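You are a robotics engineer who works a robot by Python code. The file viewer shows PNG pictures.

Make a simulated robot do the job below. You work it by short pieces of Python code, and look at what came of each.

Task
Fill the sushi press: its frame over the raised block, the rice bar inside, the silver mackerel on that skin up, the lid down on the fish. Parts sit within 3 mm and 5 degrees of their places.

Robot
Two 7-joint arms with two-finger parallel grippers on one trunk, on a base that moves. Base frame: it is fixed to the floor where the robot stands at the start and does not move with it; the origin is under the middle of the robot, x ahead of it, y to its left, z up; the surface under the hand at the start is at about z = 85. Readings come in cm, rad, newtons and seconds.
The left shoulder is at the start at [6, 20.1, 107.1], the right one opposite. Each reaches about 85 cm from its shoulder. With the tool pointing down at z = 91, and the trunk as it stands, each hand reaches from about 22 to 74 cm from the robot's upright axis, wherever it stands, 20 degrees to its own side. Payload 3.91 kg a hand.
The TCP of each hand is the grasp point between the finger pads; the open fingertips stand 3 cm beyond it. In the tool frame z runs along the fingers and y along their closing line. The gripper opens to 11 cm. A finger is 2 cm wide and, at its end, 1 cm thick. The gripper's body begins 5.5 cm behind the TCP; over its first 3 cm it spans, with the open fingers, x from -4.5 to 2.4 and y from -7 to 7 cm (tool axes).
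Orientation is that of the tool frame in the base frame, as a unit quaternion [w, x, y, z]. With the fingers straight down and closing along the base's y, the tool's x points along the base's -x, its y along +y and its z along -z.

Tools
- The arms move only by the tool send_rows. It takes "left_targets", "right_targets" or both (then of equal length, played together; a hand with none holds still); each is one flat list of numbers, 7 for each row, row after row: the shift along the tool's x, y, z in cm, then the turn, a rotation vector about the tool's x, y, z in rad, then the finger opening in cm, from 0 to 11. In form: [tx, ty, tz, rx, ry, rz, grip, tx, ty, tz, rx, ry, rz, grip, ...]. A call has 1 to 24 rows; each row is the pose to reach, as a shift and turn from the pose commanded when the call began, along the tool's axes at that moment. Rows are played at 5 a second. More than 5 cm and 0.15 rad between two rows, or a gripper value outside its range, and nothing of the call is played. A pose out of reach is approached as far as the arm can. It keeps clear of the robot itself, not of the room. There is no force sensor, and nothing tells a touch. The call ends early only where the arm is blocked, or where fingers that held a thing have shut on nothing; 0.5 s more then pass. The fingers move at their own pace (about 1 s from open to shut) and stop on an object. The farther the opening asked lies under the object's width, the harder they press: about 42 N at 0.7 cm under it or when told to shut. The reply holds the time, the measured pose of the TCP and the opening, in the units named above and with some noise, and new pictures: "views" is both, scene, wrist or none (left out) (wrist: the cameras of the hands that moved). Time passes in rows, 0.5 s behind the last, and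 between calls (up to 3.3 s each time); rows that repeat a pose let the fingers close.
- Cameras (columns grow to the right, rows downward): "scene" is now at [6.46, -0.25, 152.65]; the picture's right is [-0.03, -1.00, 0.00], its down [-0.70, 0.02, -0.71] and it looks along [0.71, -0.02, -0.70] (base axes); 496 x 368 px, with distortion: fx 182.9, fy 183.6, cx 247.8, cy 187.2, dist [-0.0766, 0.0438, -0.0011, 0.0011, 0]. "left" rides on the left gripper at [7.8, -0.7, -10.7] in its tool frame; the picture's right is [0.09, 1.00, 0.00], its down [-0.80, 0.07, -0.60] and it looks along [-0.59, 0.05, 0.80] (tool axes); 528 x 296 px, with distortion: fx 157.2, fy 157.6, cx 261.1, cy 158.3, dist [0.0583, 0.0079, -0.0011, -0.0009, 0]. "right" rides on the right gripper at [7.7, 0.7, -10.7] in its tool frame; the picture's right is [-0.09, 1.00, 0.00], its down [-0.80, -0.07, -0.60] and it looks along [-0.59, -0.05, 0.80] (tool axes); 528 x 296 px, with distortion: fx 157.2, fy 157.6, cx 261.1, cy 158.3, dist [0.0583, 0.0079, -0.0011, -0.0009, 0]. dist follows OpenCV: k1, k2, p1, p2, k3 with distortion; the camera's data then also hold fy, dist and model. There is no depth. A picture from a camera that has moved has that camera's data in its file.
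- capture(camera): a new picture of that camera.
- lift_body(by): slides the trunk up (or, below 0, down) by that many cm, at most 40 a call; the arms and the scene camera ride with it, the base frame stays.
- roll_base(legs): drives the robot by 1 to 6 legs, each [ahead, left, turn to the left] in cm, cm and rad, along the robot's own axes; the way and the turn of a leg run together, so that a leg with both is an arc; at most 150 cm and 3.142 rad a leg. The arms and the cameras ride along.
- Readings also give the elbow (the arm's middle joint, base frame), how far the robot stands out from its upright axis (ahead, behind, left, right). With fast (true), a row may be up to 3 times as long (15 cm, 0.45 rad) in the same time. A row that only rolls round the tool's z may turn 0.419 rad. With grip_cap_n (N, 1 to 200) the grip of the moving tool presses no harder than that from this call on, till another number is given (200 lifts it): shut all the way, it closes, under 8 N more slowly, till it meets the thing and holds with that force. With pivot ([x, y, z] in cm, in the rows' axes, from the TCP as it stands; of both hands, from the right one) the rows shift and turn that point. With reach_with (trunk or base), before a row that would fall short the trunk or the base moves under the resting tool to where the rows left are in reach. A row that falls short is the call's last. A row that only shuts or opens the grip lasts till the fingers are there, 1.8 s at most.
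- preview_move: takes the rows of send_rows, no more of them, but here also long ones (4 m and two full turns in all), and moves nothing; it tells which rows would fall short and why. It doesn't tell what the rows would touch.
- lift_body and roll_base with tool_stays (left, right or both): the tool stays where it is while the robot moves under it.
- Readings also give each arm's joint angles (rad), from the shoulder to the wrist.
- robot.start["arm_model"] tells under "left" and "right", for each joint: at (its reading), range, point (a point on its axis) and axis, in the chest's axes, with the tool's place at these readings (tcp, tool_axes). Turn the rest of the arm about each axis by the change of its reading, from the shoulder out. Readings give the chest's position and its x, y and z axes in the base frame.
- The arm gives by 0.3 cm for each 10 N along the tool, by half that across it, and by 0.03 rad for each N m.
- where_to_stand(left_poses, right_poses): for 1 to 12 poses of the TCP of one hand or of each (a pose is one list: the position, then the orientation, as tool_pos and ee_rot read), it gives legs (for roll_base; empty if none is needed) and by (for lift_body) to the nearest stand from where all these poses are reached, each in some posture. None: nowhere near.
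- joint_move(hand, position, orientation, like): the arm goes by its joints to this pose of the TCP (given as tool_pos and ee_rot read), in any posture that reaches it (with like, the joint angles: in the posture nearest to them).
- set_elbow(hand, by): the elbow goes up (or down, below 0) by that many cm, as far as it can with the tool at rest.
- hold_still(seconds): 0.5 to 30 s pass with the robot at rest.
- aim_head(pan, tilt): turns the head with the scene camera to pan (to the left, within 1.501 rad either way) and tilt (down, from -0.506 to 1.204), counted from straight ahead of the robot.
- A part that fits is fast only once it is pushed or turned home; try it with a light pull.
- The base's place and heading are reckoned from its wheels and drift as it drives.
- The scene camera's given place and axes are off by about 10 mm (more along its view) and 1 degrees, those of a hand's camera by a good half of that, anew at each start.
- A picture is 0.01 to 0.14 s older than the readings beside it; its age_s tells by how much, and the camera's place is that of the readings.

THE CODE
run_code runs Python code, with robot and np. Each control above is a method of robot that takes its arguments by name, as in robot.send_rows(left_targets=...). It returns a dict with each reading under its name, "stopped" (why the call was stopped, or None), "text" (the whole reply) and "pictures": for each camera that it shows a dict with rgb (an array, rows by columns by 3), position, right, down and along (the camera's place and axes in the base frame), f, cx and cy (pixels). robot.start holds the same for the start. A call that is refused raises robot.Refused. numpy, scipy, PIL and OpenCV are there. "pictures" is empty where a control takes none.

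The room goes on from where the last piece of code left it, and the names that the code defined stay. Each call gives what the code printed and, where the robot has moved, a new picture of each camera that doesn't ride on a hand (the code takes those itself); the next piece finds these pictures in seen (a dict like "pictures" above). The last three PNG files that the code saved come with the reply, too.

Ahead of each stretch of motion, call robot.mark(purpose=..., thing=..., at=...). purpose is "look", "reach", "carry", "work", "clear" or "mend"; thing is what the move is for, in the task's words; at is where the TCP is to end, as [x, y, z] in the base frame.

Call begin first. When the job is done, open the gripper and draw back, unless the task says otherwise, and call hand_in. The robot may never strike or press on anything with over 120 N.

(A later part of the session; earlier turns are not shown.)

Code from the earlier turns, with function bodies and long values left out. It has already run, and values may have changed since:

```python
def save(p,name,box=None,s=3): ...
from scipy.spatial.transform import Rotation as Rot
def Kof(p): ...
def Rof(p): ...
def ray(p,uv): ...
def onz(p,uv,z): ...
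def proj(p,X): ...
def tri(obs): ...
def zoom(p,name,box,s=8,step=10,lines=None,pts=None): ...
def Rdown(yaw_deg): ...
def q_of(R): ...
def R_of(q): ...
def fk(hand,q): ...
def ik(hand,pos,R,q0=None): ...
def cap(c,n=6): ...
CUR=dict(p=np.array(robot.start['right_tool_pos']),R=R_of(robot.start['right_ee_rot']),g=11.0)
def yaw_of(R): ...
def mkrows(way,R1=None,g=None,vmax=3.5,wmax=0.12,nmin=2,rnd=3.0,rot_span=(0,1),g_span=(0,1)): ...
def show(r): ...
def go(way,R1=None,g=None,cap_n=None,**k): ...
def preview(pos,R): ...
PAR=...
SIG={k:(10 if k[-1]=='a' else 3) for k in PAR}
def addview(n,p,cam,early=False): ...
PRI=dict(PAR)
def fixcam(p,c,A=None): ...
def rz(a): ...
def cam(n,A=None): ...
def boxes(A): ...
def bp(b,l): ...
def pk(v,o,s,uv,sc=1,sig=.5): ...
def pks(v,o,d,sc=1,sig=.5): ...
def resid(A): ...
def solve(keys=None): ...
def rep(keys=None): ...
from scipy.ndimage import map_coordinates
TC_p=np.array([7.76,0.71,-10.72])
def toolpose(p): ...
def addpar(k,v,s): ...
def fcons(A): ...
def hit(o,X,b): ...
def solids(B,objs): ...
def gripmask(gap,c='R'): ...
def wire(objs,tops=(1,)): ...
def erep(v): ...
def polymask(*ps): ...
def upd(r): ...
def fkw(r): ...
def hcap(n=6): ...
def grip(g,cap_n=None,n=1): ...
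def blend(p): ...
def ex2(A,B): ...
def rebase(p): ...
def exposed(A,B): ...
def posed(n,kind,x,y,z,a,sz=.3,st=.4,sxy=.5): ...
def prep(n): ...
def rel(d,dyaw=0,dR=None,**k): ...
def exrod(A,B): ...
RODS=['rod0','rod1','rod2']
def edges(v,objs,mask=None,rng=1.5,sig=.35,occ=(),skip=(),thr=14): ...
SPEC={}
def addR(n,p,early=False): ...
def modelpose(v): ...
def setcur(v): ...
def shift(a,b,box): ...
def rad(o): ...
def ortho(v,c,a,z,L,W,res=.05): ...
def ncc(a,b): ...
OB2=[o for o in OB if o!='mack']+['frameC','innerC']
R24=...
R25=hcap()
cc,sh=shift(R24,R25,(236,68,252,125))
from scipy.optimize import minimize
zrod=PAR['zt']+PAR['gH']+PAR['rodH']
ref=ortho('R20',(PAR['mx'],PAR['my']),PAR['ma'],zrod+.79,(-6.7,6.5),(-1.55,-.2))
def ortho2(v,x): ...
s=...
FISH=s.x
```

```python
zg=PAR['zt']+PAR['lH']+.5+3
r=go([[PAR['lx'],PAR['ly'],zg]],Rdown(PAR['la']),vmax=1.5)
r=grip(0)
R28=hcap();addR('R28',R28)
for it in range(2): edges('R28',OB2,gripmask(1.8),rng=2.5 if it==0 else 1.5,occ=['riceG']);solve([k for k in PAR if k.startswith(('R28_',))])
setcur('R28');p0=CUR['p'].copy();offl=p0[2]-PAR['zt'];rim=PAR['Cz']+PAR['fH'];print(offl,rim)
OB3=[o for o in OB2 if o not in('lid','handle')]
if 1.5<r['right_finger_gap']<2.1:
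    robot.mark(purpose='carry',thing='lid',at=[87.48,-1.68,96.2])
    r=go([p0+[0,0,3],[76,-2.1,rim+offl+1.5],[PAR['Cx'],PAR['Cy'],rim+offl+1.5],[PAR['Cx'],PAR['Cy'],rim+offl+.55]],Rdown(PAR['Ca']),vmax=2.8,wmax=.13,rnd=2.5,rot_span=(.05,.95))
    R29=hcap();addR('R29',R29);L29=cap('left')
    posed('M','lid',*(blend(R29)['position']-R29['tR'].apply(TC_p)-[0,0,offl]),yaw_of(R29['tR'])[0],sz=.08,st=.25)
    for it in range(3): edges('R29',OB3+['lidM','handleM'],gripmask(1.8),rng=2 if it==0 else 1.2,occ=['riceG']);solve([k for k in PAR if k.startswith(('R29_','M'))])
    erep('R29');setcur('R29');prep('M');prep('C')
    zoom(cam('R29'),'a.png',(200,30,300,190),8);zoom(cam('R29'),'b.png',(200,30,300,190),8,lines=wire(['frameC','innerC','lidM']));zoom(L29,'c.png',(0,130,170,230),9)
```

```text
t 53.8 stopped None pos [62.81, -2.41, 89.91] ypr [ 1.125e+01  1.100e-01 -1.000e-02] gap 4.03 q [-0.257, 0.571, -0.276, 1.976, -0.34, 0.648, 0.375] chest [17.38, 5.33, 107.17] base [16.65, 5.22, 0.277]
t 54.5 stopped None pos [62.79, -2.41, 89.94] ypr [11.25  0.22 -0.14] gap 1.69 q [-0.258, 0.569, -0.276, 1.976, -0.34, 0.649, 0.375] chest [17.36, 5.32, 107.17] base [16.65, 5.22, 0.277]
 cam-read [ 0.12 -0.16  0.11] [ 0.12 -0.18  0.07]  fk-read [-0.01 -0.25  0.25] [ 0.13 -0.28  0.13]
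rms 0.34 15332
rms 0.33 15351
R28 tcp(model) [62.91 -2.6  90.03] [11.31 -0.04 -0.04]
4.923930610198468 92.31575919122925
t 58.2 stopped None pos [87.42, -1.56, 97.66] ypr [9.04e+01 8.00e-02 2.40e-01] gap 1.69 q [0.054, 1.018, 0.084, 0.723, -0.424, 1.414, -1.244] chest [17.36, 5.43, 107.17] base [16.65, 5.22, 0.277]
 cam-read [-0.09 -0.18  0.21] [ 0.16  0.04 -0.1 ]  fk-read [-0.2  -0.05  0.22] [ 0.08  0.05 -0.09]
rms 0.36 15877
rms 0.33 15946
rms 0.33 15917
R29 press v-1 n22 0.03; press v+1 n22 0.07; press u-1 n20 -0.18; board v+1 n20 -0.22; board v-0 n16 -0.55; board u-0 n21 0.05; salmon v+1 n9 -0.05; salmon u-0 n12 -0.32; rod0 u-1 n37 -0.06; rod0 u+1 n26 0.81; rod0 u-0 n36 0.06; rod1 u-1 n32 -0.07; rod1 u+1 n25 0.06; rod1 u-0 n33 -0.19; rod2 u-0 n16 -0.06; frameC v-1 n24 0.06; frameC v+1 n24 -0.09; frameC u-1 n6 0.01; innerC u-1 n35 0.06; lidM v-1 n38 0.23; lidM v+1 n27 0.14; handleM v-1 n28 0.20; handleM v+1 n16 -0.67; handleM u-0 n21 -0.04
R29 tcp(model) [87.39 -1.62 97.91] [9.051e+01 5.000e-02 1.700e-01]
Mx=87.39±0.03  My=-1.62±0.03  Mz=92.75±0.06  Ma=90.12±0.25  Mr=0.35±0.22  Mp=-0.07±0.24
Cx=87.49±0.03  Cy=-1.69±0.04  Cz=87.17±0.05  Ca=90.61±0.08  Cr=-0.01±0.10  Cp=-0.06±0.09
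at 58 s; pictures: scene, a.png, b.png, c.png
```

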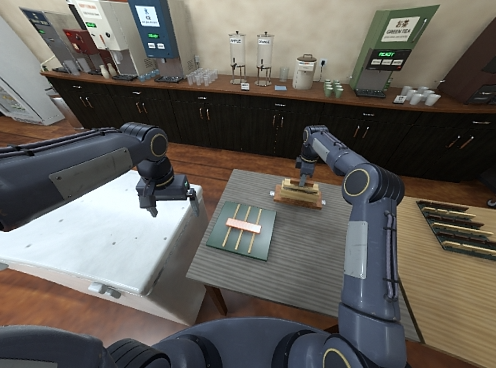

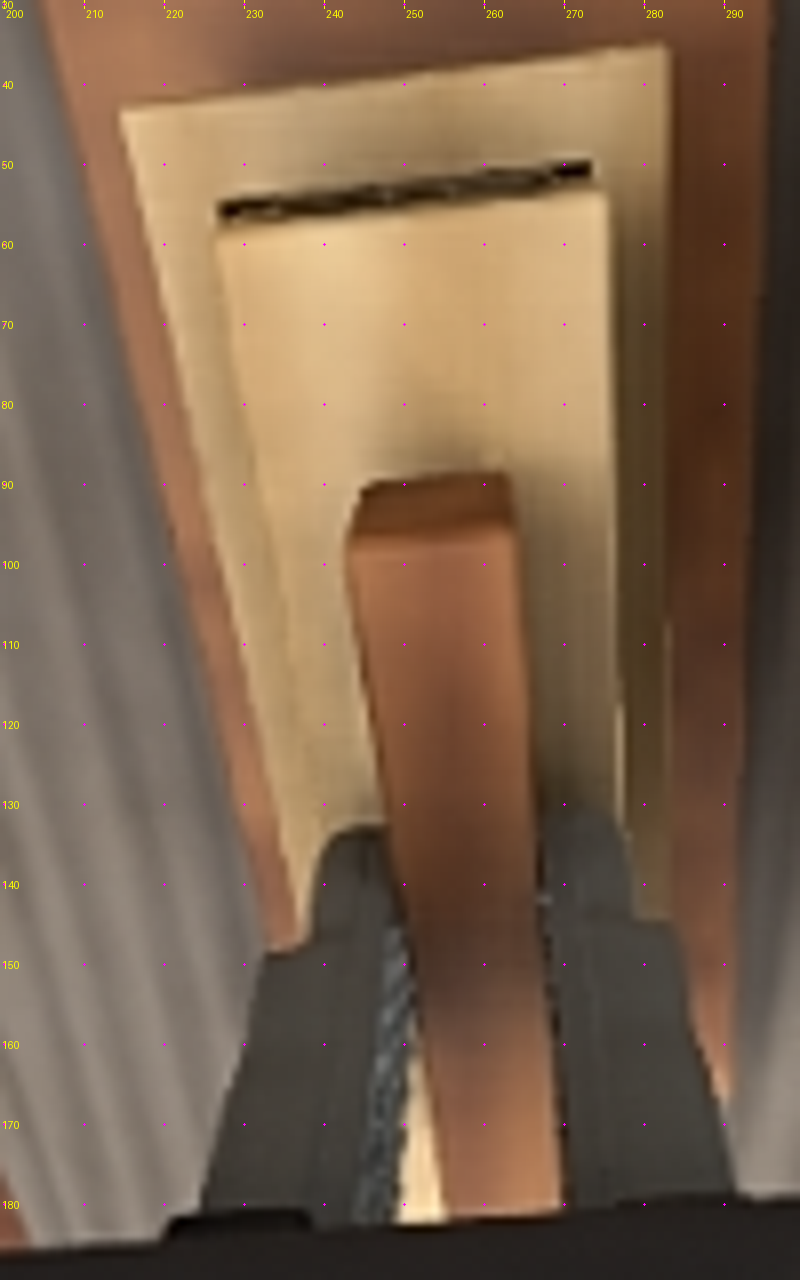

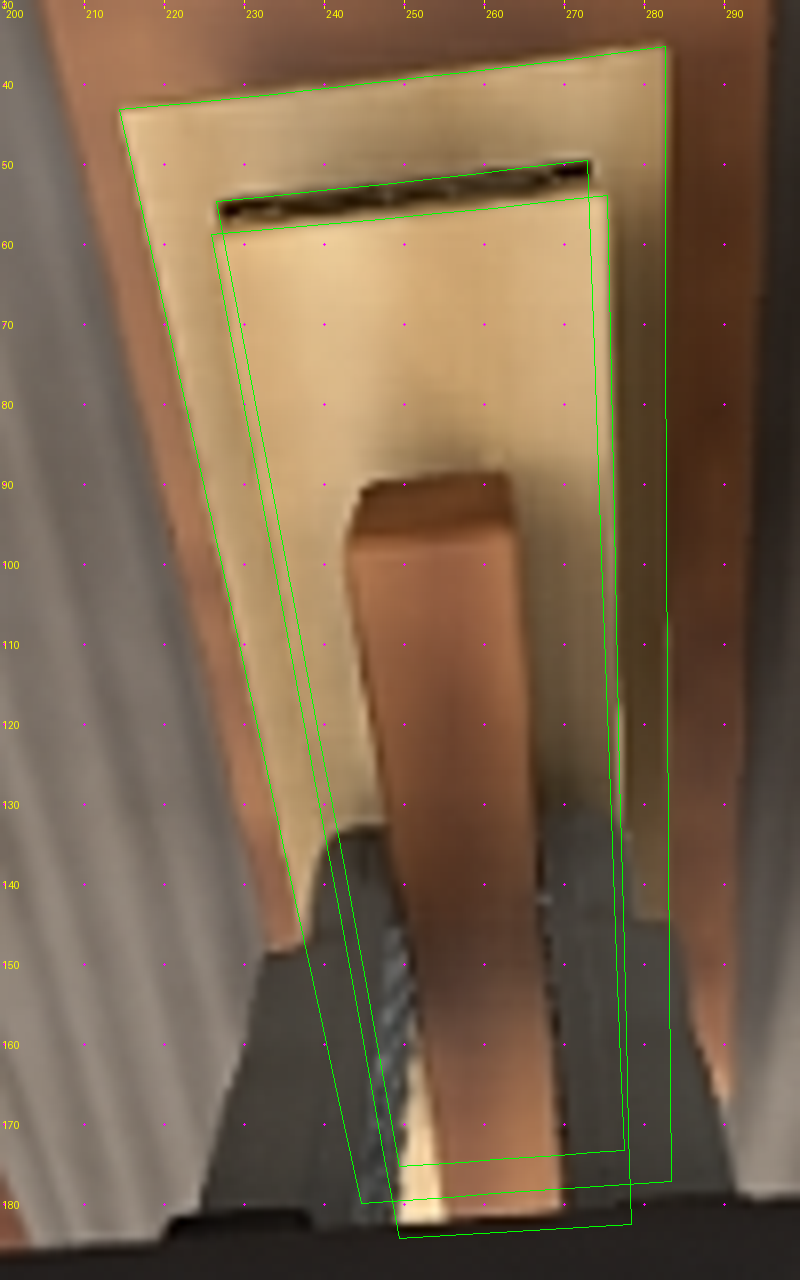

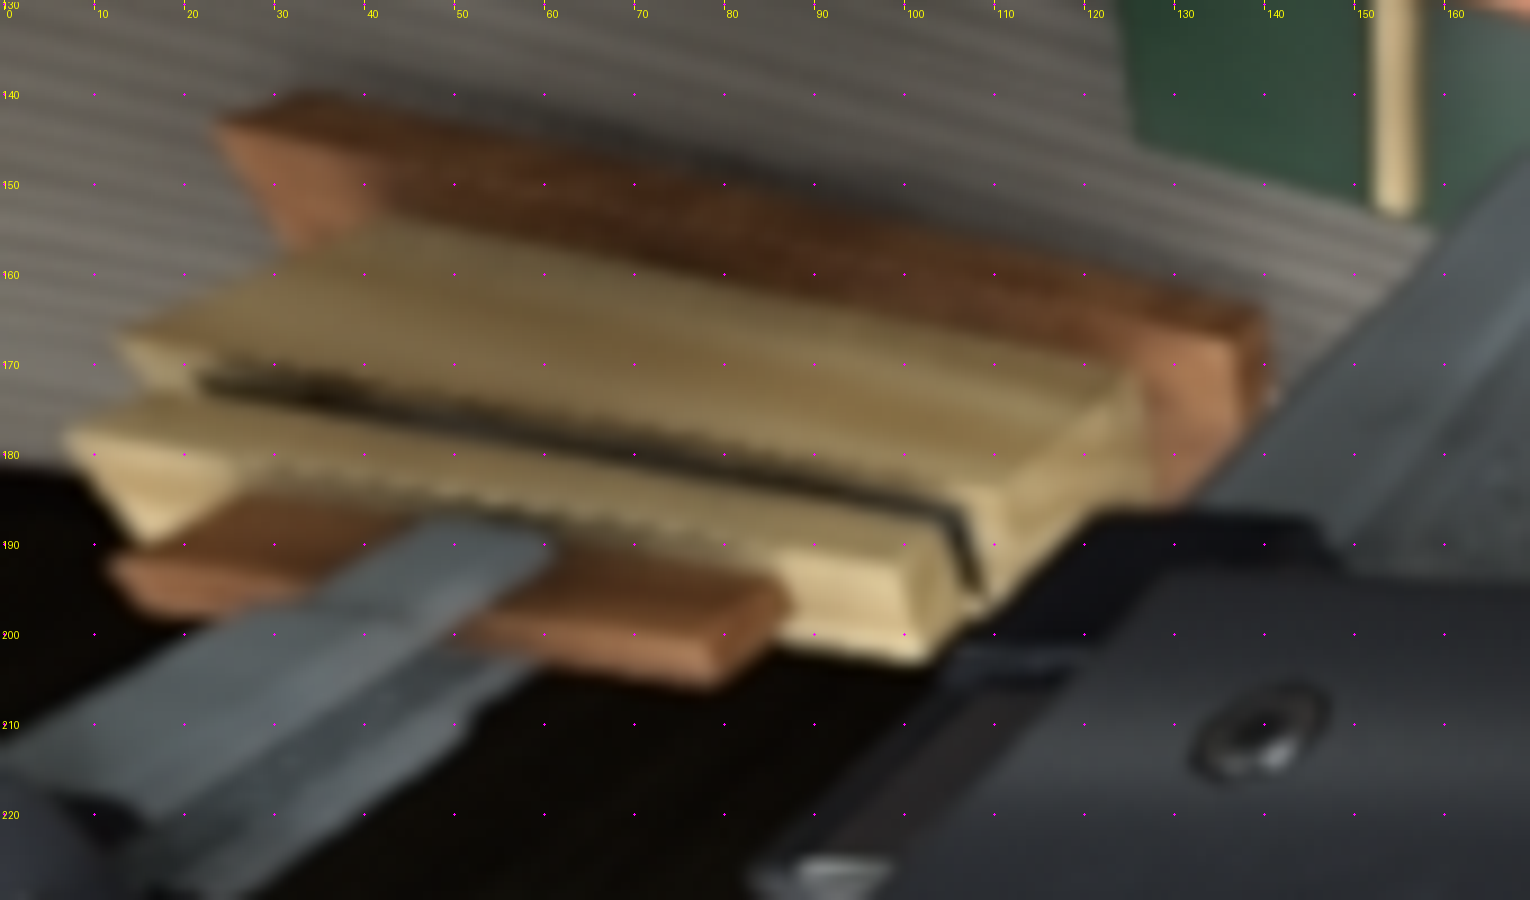

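```python
posed('N','lid',PAR['lx'],PAR['ly'],PAR['zt'],PAR['la'],sz=.02,st=.05)
SP=SPEC['R28']
for it in range(2): edges('R28',OB3+['lidN','handleN'],gripmask(1.8),rng=1.2,skip=[('handleN',n,t) for n in('v-','v+') for t in(0,1)]);solve([k for k in PAR if k.startswith(('R28_','N'))])
erep('R28');prep('N');p28,Q28=modelpose('R28');p29,Q29=modelpose('R29')
b=boxes(PAR)['lidN'];c_t=Q28.inv().apply(b[0]-p28);R_t=Q28.inv().as_matrix()@b[1];print(c_t.round(3),yaw_of(Q28))
print('lid now',(p29+Q29.apply(c_t)).round(2),Rot.from_matrix(Q29.as_matrix()@R_t).as_euler('zyx',degrees=True).round(2))
print(shift(R28,R29,(238,84,268,125)))
c=cam('R29');print([onz(c,uv,z).round(2) for uv,z in[((226.6,54.5),rim),((273.5,49.3),rim),((228.5,57.3),92.95),((273.3,52),92.95),((226.2,58.6),94.41),((275.4,53.5),94.41)]])
```

```text
rms 0.33 15886
rms 0.33 15893
R28 board v-1 n34 -0.05; board v+1 n32 0.79; board u+1 n27 -0.31; board u-0 n25 0.21; salmon v-1 n21 0.08; salmon u+1 n30 -0.05; salmon v+0 n24 -0.04; salmon u-0 n20 -0.55; rod0 v+1 n6 -0.03; rod0 u-1 n29 -0.04; rod0 u+1 n21 -0.04; rod0 u-0 n24 0.08; rod1 u-1 n25 0.08; rod1 u+1 n25 -0.05; rod1 u-0 n37 0.45; rod2 u-1 n21 0.07; rod2 u+1 n29 -0.06; rod2 u-0 n23 0.57; lidN v-1 n21 -0.03; lidN v+1 n27 -0.04; handleN u-0 n20 0.08
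Nx=62.85±0.03  Ny=-2.62±0.04  Nz=85.11±0.02  Na=11.01±0.35  Nr=-0.00±0.05  Np=-0.00±0.05
[7.10e-02 3.00e-03 4.93e+00] [11.3225314  -0.03524426 -0.04299601]
lid now [87.38 -1.67 92.98] [90.19  0.1   0.14]
(0.474, array([ 1.03, -0.01], dtype=float32))
[array([89.68, -9.2 , 92.32]), array([85.4 , -9.25, 92.32]), array([89.44, -9.03, 92.95]), array([85.47, -9.1 , 92.95]), array([89.4 , -9.07, 94.41]), array([85.4 , -9.09, 94.41])]
at 58 s; pictures: none, as the robot has not moved
```

```python
setcur('R29')
r=rel([[.11,-.05,-.25],[.11,-.05,-1.05]],.12,vmax=.33,rnd=.1,rot_span=(0,.3))
R30=hcap();addR('R30',R30);L30=cap('left')
posed('O','lid',87.49,-1.69,91.95,90.5,sz=.15,st=.25)
for it in range(2): edges('R30',OB3+['lidO','handleO'],gripmask(1.8),rng=2 if it==0 else 1.2,occ=['riceG']);solve([k for k in PAR if k.startswith(('R30_','O'))])
setcur('R30');print('lid bottom',(CUR['p']+CUR['R'].apply(c_t)).round(2),shift(R29,R30,(238,84,268,125)))
zoom(cam('R30'),'a.png',(200,30,300,190),8);zoom(L30,'c.png',(0,130,170,230),9)
```

```text
R29 tcp(model) [87.39 -1.62 97.91] [9.051e+01 5.000e-02 1.700e-01]
t 59.4 stopped None pos [87.54, -1.67, 96.88] ypr [90.81  0.16 -0.16] gap 1.69 q [0.058, 1.033, 0.082, 0.716, -0.429, 1.405, -1.251] chest [17.4, 5.41, 107.13] base [16.65, 5.22, 0.277]
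 cam-read [0.03 0.07 0.1 ] [ 0.11 -0.06  0.04]  fk-read [-0.03 -0.06  0.27] [-0.02 -0.14  0.01]
rms 0.34 16327
rms 0.33 16420
R30 tcp(model) [87.57 -1.71 97.05] [90.85  0.11 -0.17]
lid bottom [87.56 -1.79 92.12] (0.999, array([ 0.02, -0.  ], dtype=float32))
at 59 s; pictures: scene, a.png, c.png
```

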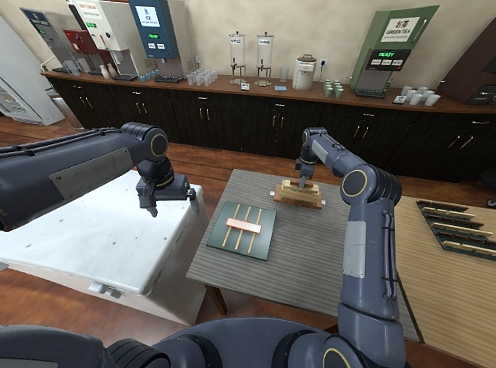

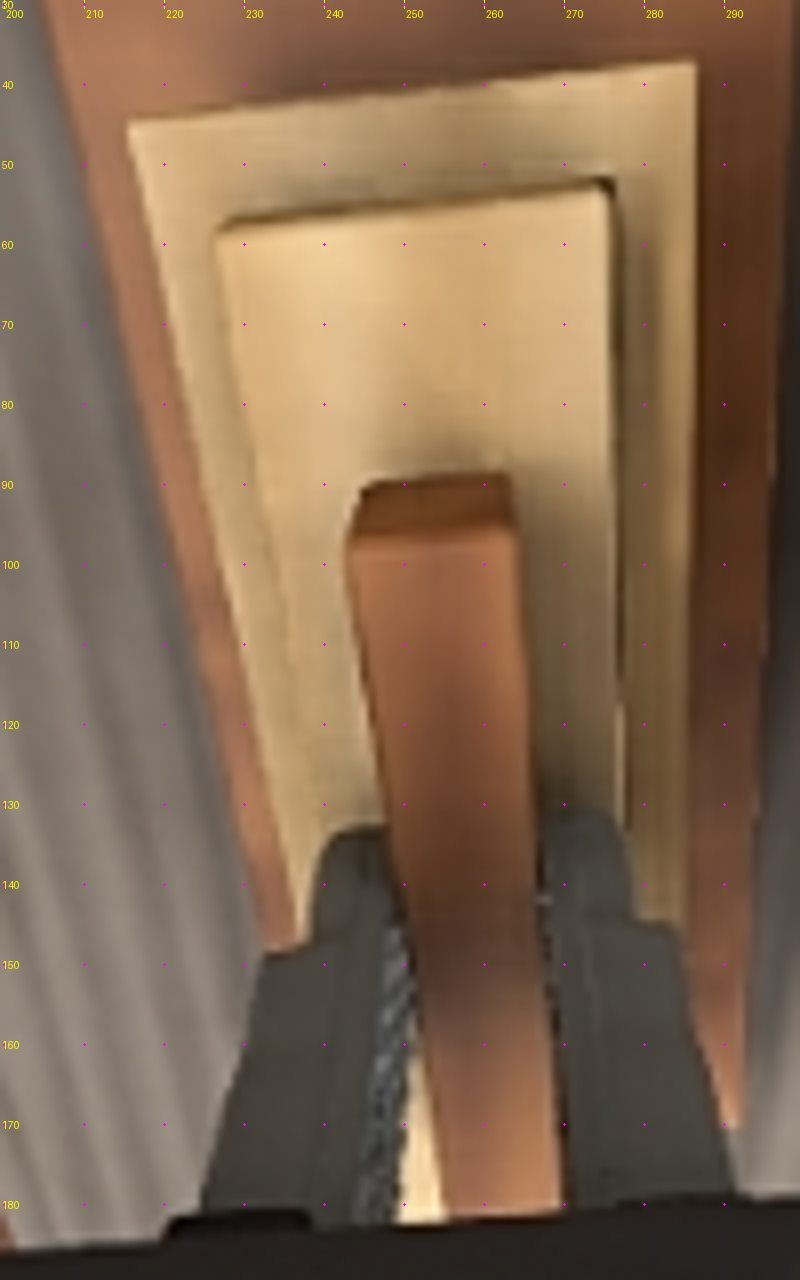

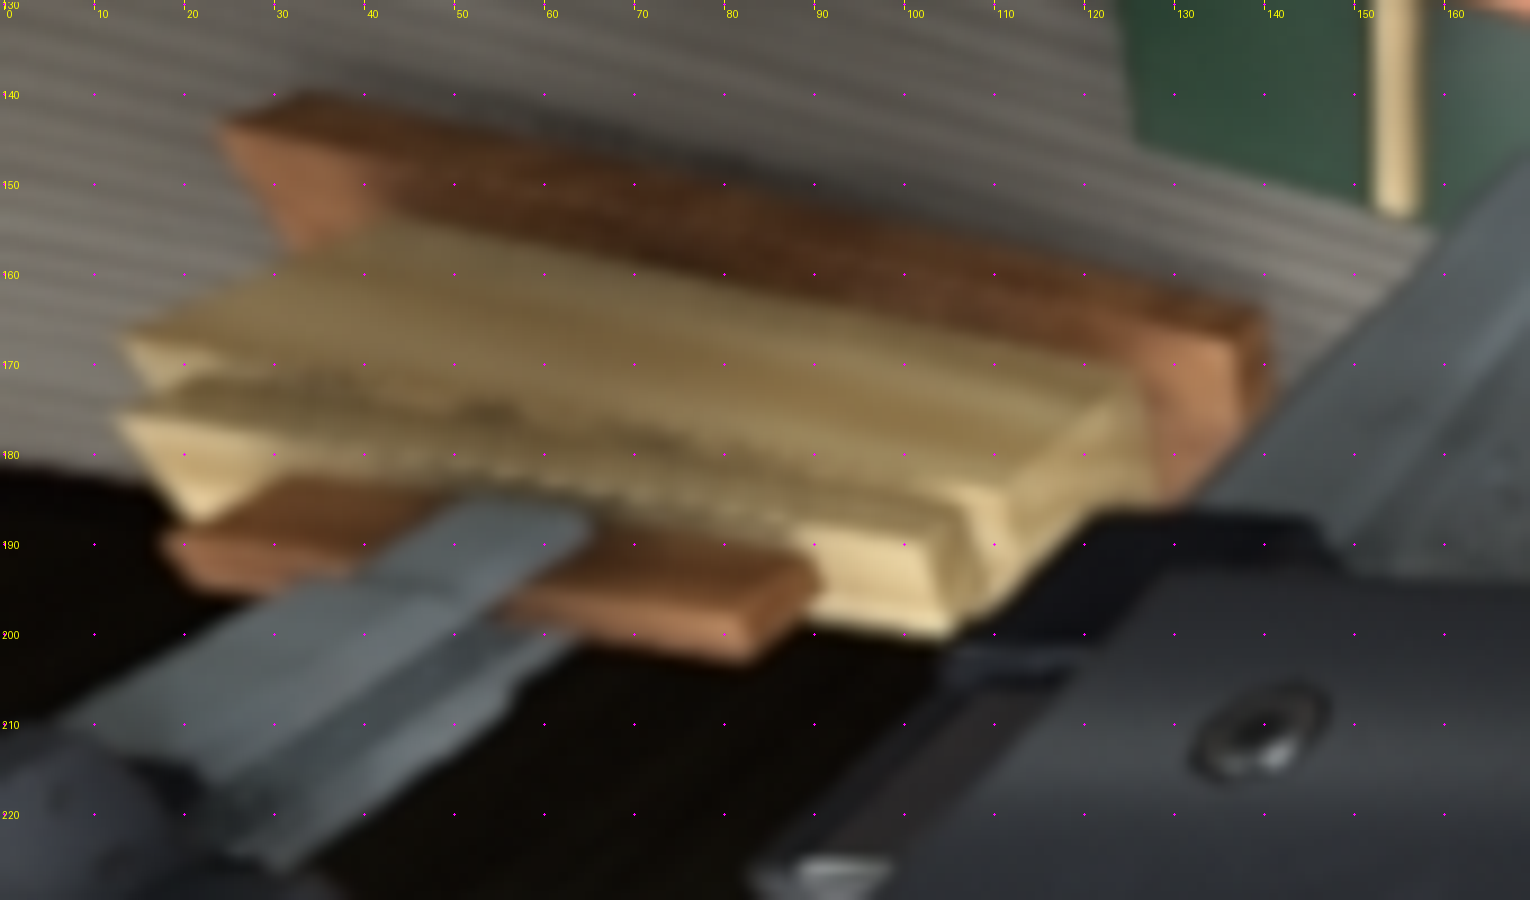

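```python
r=rel([[-.08,.02,-.08],[-.08,.02,-.45]],-.15,vmax=.25,rnd=.05,rot_span=(0,.4))
def lidview(name,pre):
    p=hcap();globals()[name]=p;addR(name,p);setcur(name);c=CUR['p']+CUR['R'].apply(c_t)
    posed(pre,'lid',87.49,-1.69,c[2],90.5,sz=.15,st=.25)
    for it in range(2): edges(name,OB3+['lid'+pre,'handle'+pre],gripmask(CUR['r']['right_finger_gap']),rng=2 if it==0 else 1.2,occ=['riceG']);solve([k for k in PAR if k.startswith((name+'_',pre))])
    setcur(name);c=CUR['p']+CUR['R'].apply(c_t);print('lid bottom',c.round(2),shift(R29,p,(238,84,268,125)));return c
c=lidview('R31','P')
if c[2]<91.85:
    robot.mark(purpose='work',thing='lid',at=[87.49,-1.66,96.1])
    r=rel([0,0,-.5],vmax=.25)
    c=lidview('R32','Q');zoom(cam('R32'),'a.png',(200,30,300,190),8)
else: zoom(cam('R31'),'a.png',(200,30,300,190),8)
L32=cap('left');zoom(L32,'c.png',(0,130,170,230),9)
print('fish top',PAR['zt']+PAR['pH']+PAR['bH']+PAR['rH']+PAR['mH'])
```

```text
t 60.3 stopped None pos [87.6, -1.66, 96.3] ypr [ 9.049e+01  2.400e-01 -8.000e-02] gap 1.69 q [0.061, 1.037, 0.08, 0.73, -0.426, 1.389, -1.241] chest [17.45, 5.33, 107.09] base [16.66, 5.22, 0.277]
 cam-read [-0.18 -0.02 -0.03] [-0.07  0.04 -0.  ]  fk-read [-0.16 -0.07  0.07] [-0.11 -0.03  0.04]
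R31 tcp(model) [87.51 -1.67 96.28] [ 9.045e+01  2.600e-01 -8.000e-02]
rms 0.35 16802
rms 0.33 16911
R31 tcp(model) [87.52 -1.66 96.32] [90.39  0.32 -0.1 ]
lid bottom [87.49 -1.74 91.39] (0.998, array([-0.01, -0.03], dtype=float32))
t 61.2 stopped None pos [87.51, -1.74, 96.13] ypr [90.49  0.16 -0.  ] gap 1.69 q [0.063, 1.04, 0.08, 0.73, -0.426, 1.386, -1.243] chest [17.34, 5.41, 107.01] base [16.65, 5.22, 0.277]
 cam-read [-0.07  0.08  0.06] [-0.05  0.06 -0.04]  fk-read [-0.14  0.05  0.  ] [-0.04  0.05 -0.02]
R32 tcp(model) [87.47 -1.7  96.16] [ 9.046e+01  1.900e-01 -2.000e-02]
rms 0.34 17318
rms 0.33 17420
R32 tcp(model) [87.53 -1.66 96.22] [ 9.039e+01  1.900e-01 -5.000e-02]
lid bottom [87.51 -1.73 91.29] (0.998, array([ 0.01, -0.01], dtype=float32))
fish top 91.2111962857416
at 61 s; pictures: scene, a.png, c.png
```

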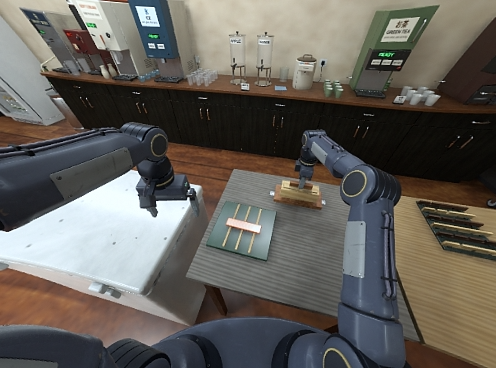

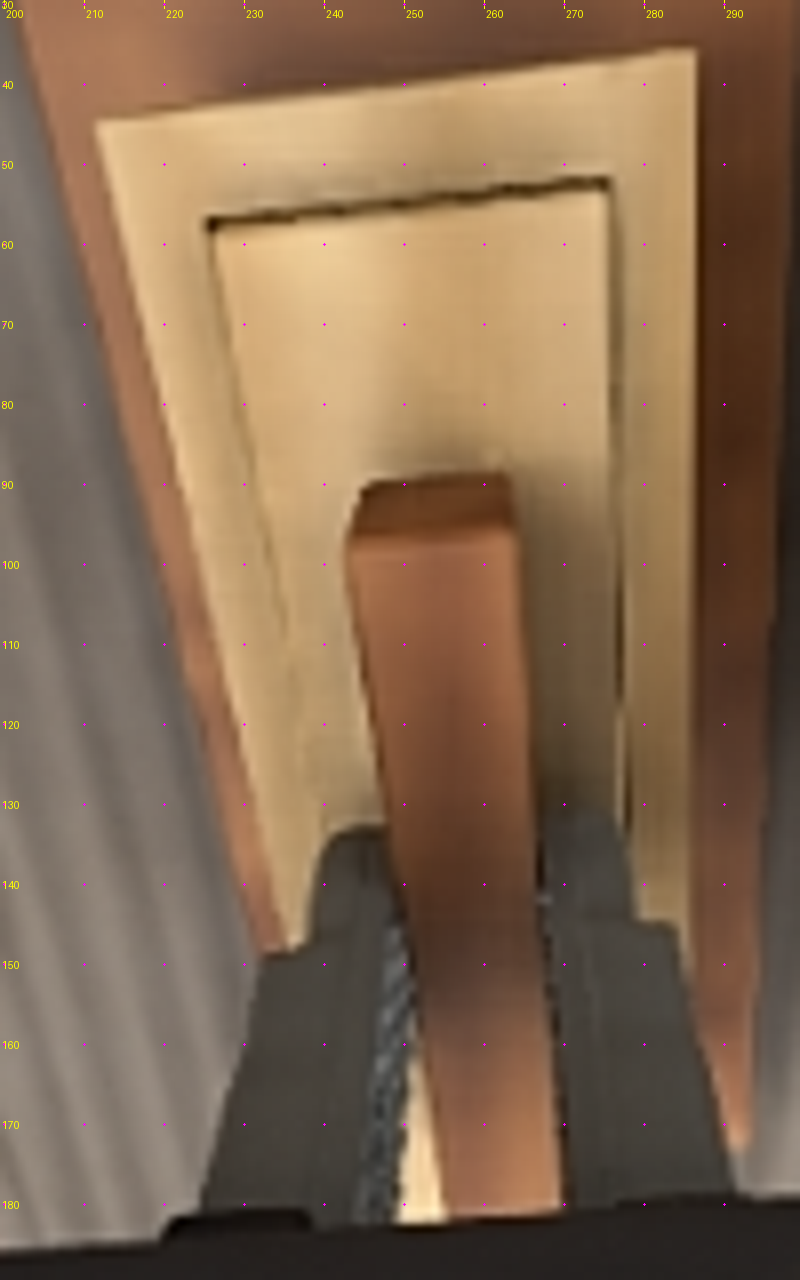

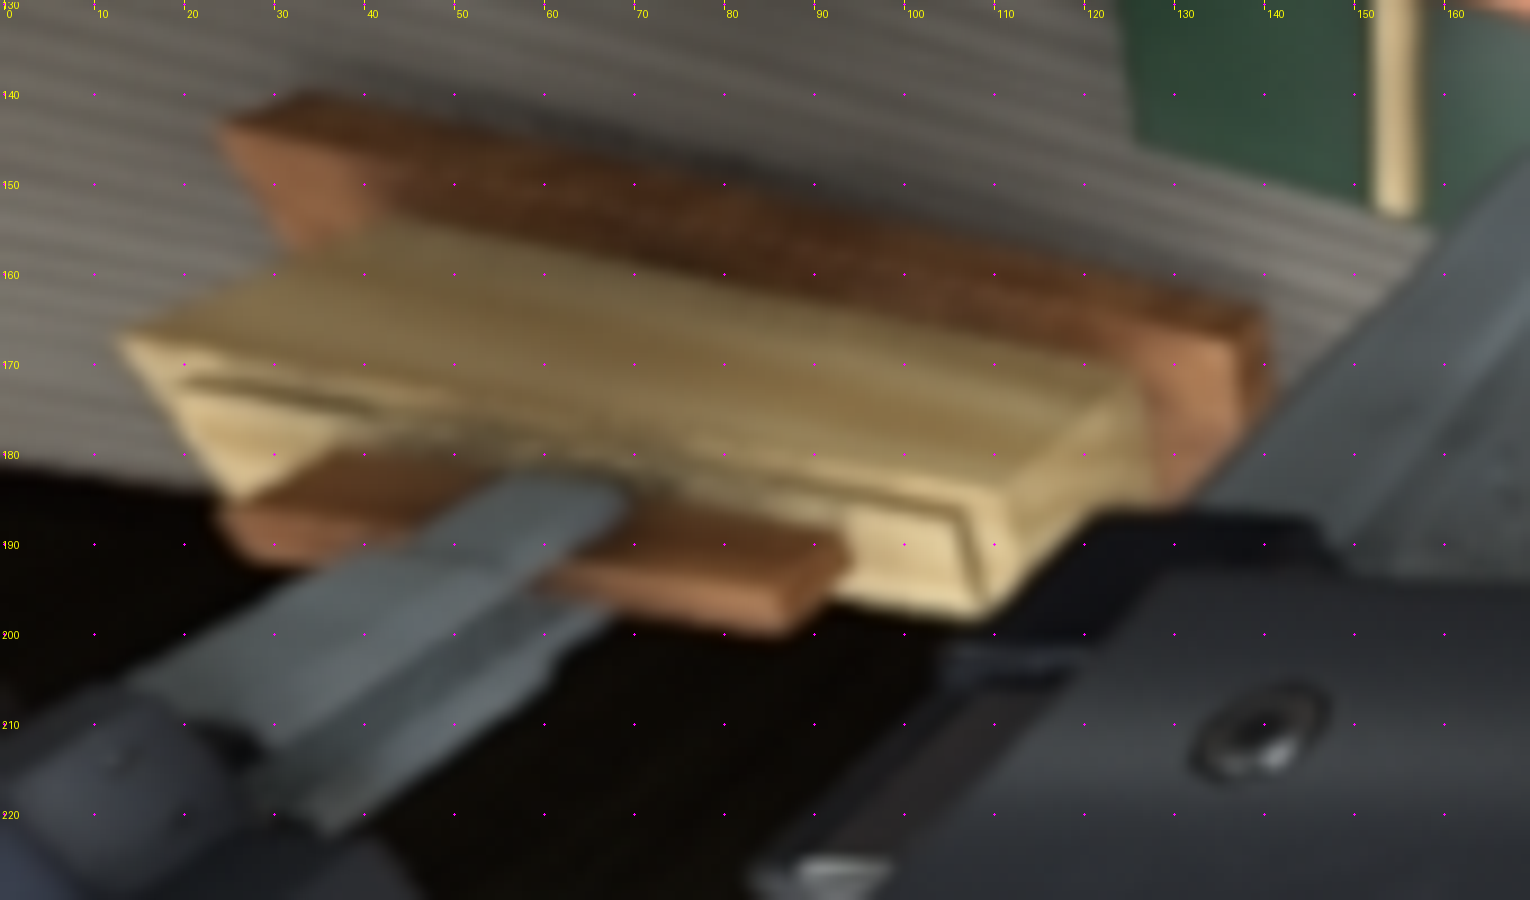

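```python
robot.mark(purpose='clear',thing='lid',at=[72,-13,106])
r=grip(4.5)
R33=hcap();rebase(R33)
r=go([[87.3,-1.7,101.3],[72,-13,106]],g=9.0,vmax=3.5,rnd=2.0,g_span=(.1,.8))
R34=hcap();addR('R34',R34);S34=cap('scene',8);L34=cap('left')
addview('S34',S34,'S');addview('L34',L34,'L')
for v in('S34','L34'):
    for i in range(6): SIG[f'{v}_{i}']=.12 if i<3 else .002
posed('U','lid',87.5,-1.7,91.27,90.5,sz=.3,st=1);posed('V','frame',87.49,-1.69,87.15,90.6,sz=.3,st=1)
OB4=['press','board','salmon','frameV','innerV','lidU','handleU']+RODS
for it in range(3):
    for v,m in(('R34',gripmask(9)),('S34',None),('L34',gripmask(11,'L'))): edges(v,OB4,m,rng=2 if it==0 else 1.2,occ=['riceG','block'],sig=.6 if v[0]=='L' else .35)
    solve([k for k in PAR if k.startswith(('R34_','S34_','L34_','U','V'))])
prep('U');prep('V');rep(['px','py','pa','zt','pH']);erep('R34')
zoom(cam('R34'),'a.png',(100,60,380,200),6);zoom(S34,'b.png',(200,165,375,270),9);zoom(L34,'c.png',(0,110,200,230),8)
```

```text
t 62.0 stopped None pos [87.39, -1.66, 95.68] ypr [90.49  0.16 -0.  ] gap 4.48 q [0.065, 1.038, 0.08, 0.742, -0.428, 1.374, -1.239] chest [17.39, 5.41, 106.99] base [16.65, 5.22, 0.277]
 cam-read [ 0.05 -0.03  0.19] [ 0.09 -0.01 -0.1 ]  fk-read [-0.02 -0.06  0.13] [-0.11 -0.07 -0.05]
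t 64.6 stopped None pos [71.97, -13.08, 105.88] ypr [ 9.049e+01  2.400e-01 -8.000e-02] gap 9.09 q [0.176, 0.368, 0.073, 1.496, -0.394, 1.267, -1.292] chest [17.36, 5.37, 106.99] base [16.65, 5.22, 0.277]
 cam-read [-0.01 -0.04 -0.02] [-0.04  0.02 -0.1 ]  fk-read [-0.05 -0.1   0.04] [-0.14  0.02  0.01]
rms 0.33 18200
rms 0.33 18279
rms 0.33 18247
Ux=87.38±0.10  Uy=-1.71±0.06  Uz=91.37±0.07  Ua=90.88±0.94  Ur=0.12±0.98  Up=0.54±0.79
Vx=87.44±0.07  Vy=-1.70±0.07  Vz=87.11±0.06  Va=90.40±0.38  Vr=-0.08±0.44  Vp=0.17±0.38
px=87.44±0.03  py=-1.69±0.04  pa=90.51±0.08  zt=85.11±0.05  pH=1.98±0.03
R34 press v-1 n14 0.19; press v+0 n35 -0.04; press u-0 n24 0.04; board u-0 n27 0.15; frameV v-1 n4 0.04; frameV v+1 n10 0.02; frameV u-1 n29 -0.05; frameV v+0 n16 0.01; frameV u-0 n9 0.12; innerV v+1 n9 -0.05; lidU v+1 n7 0.22; handleU v-1 n7 -0.29; handleU u-0 n7 -0.01
at 65 s; pictures: scene, a.png, b.png, c.png
```

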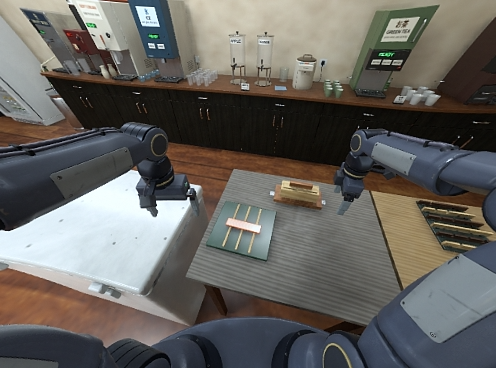

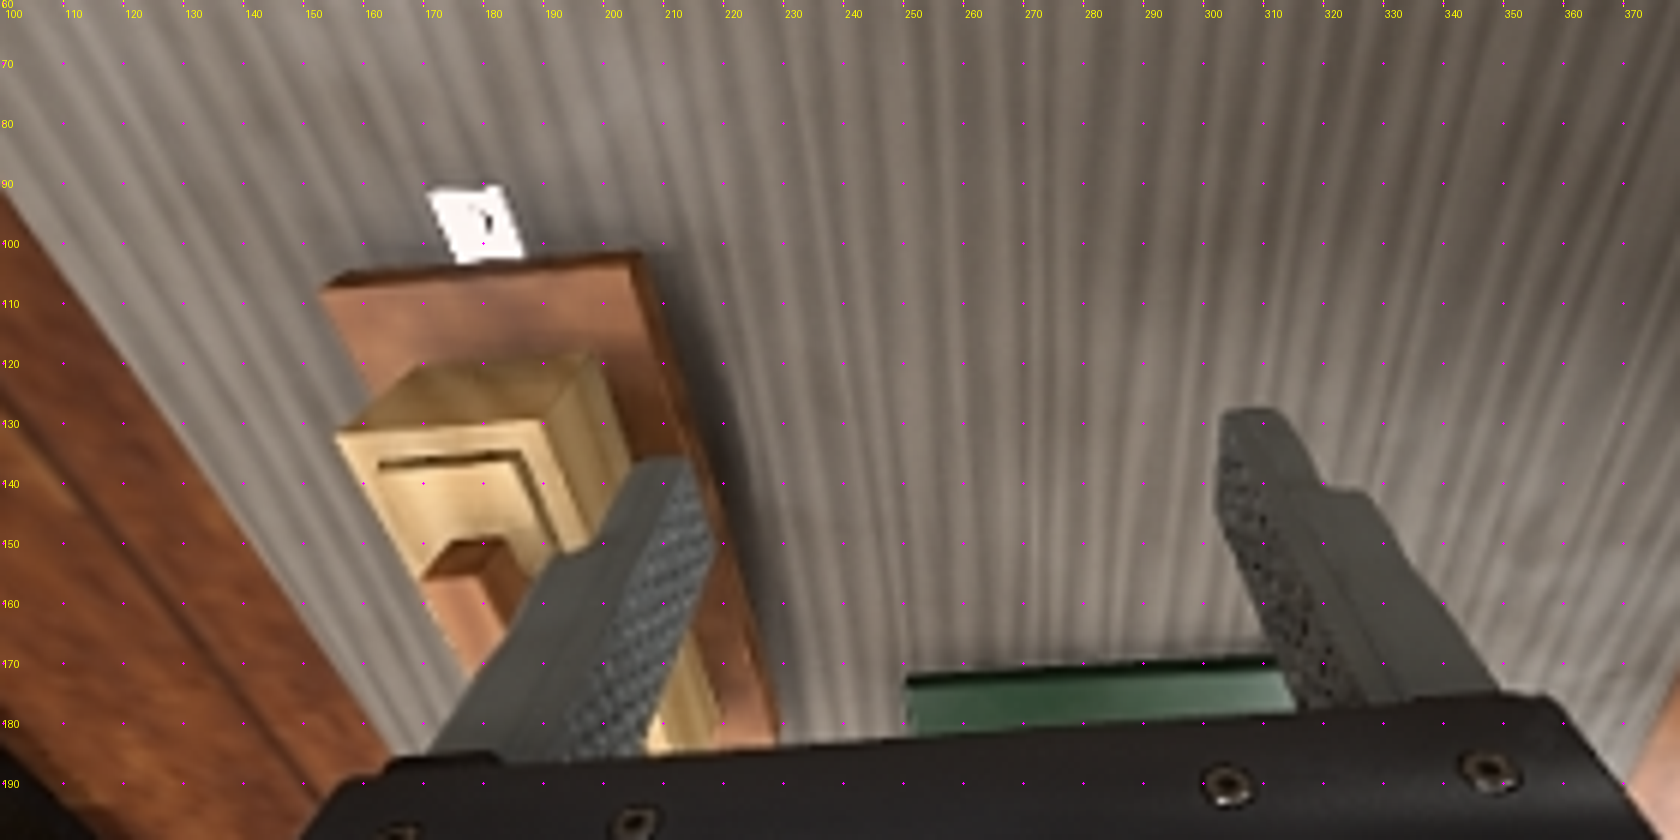

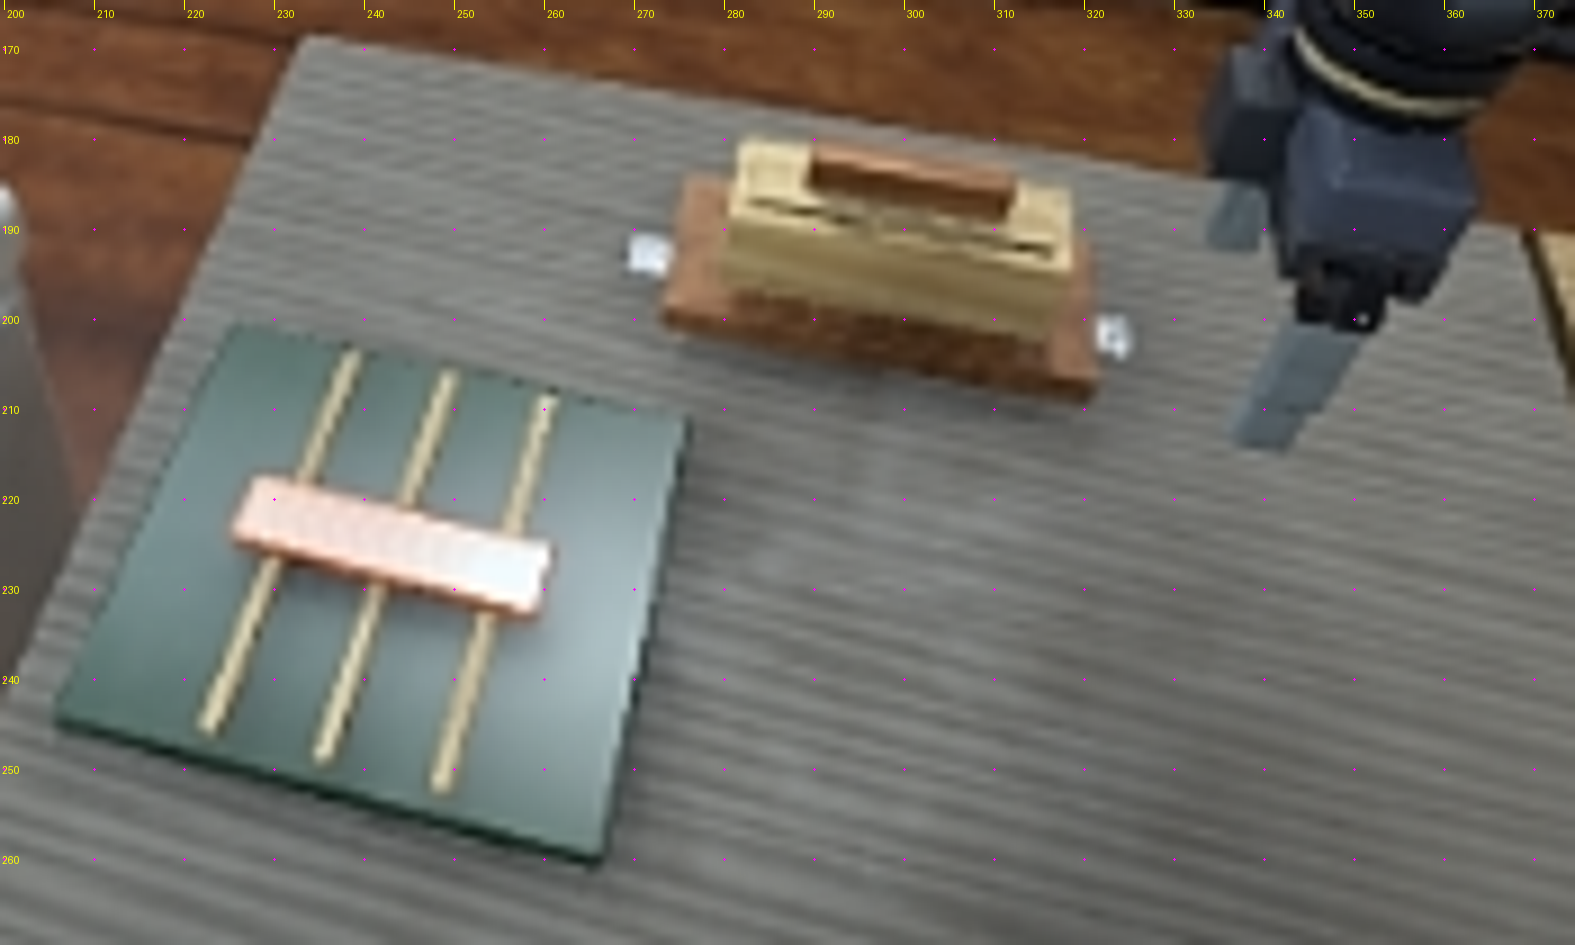

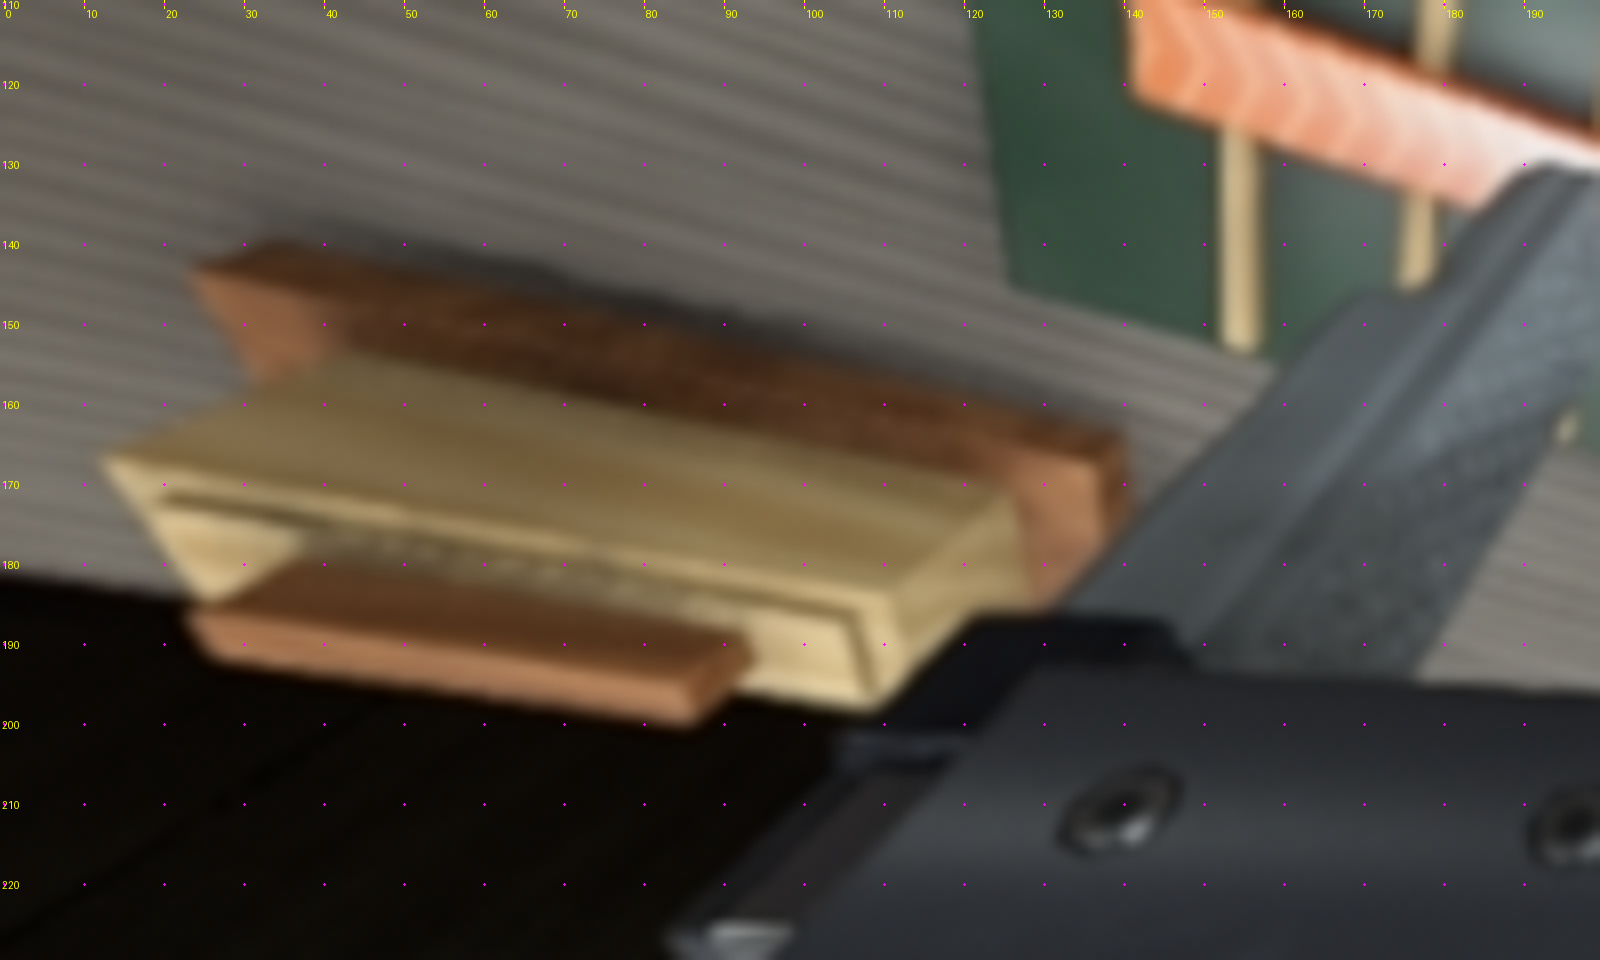

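Request:
hand_in()

```text
Handed in.
```

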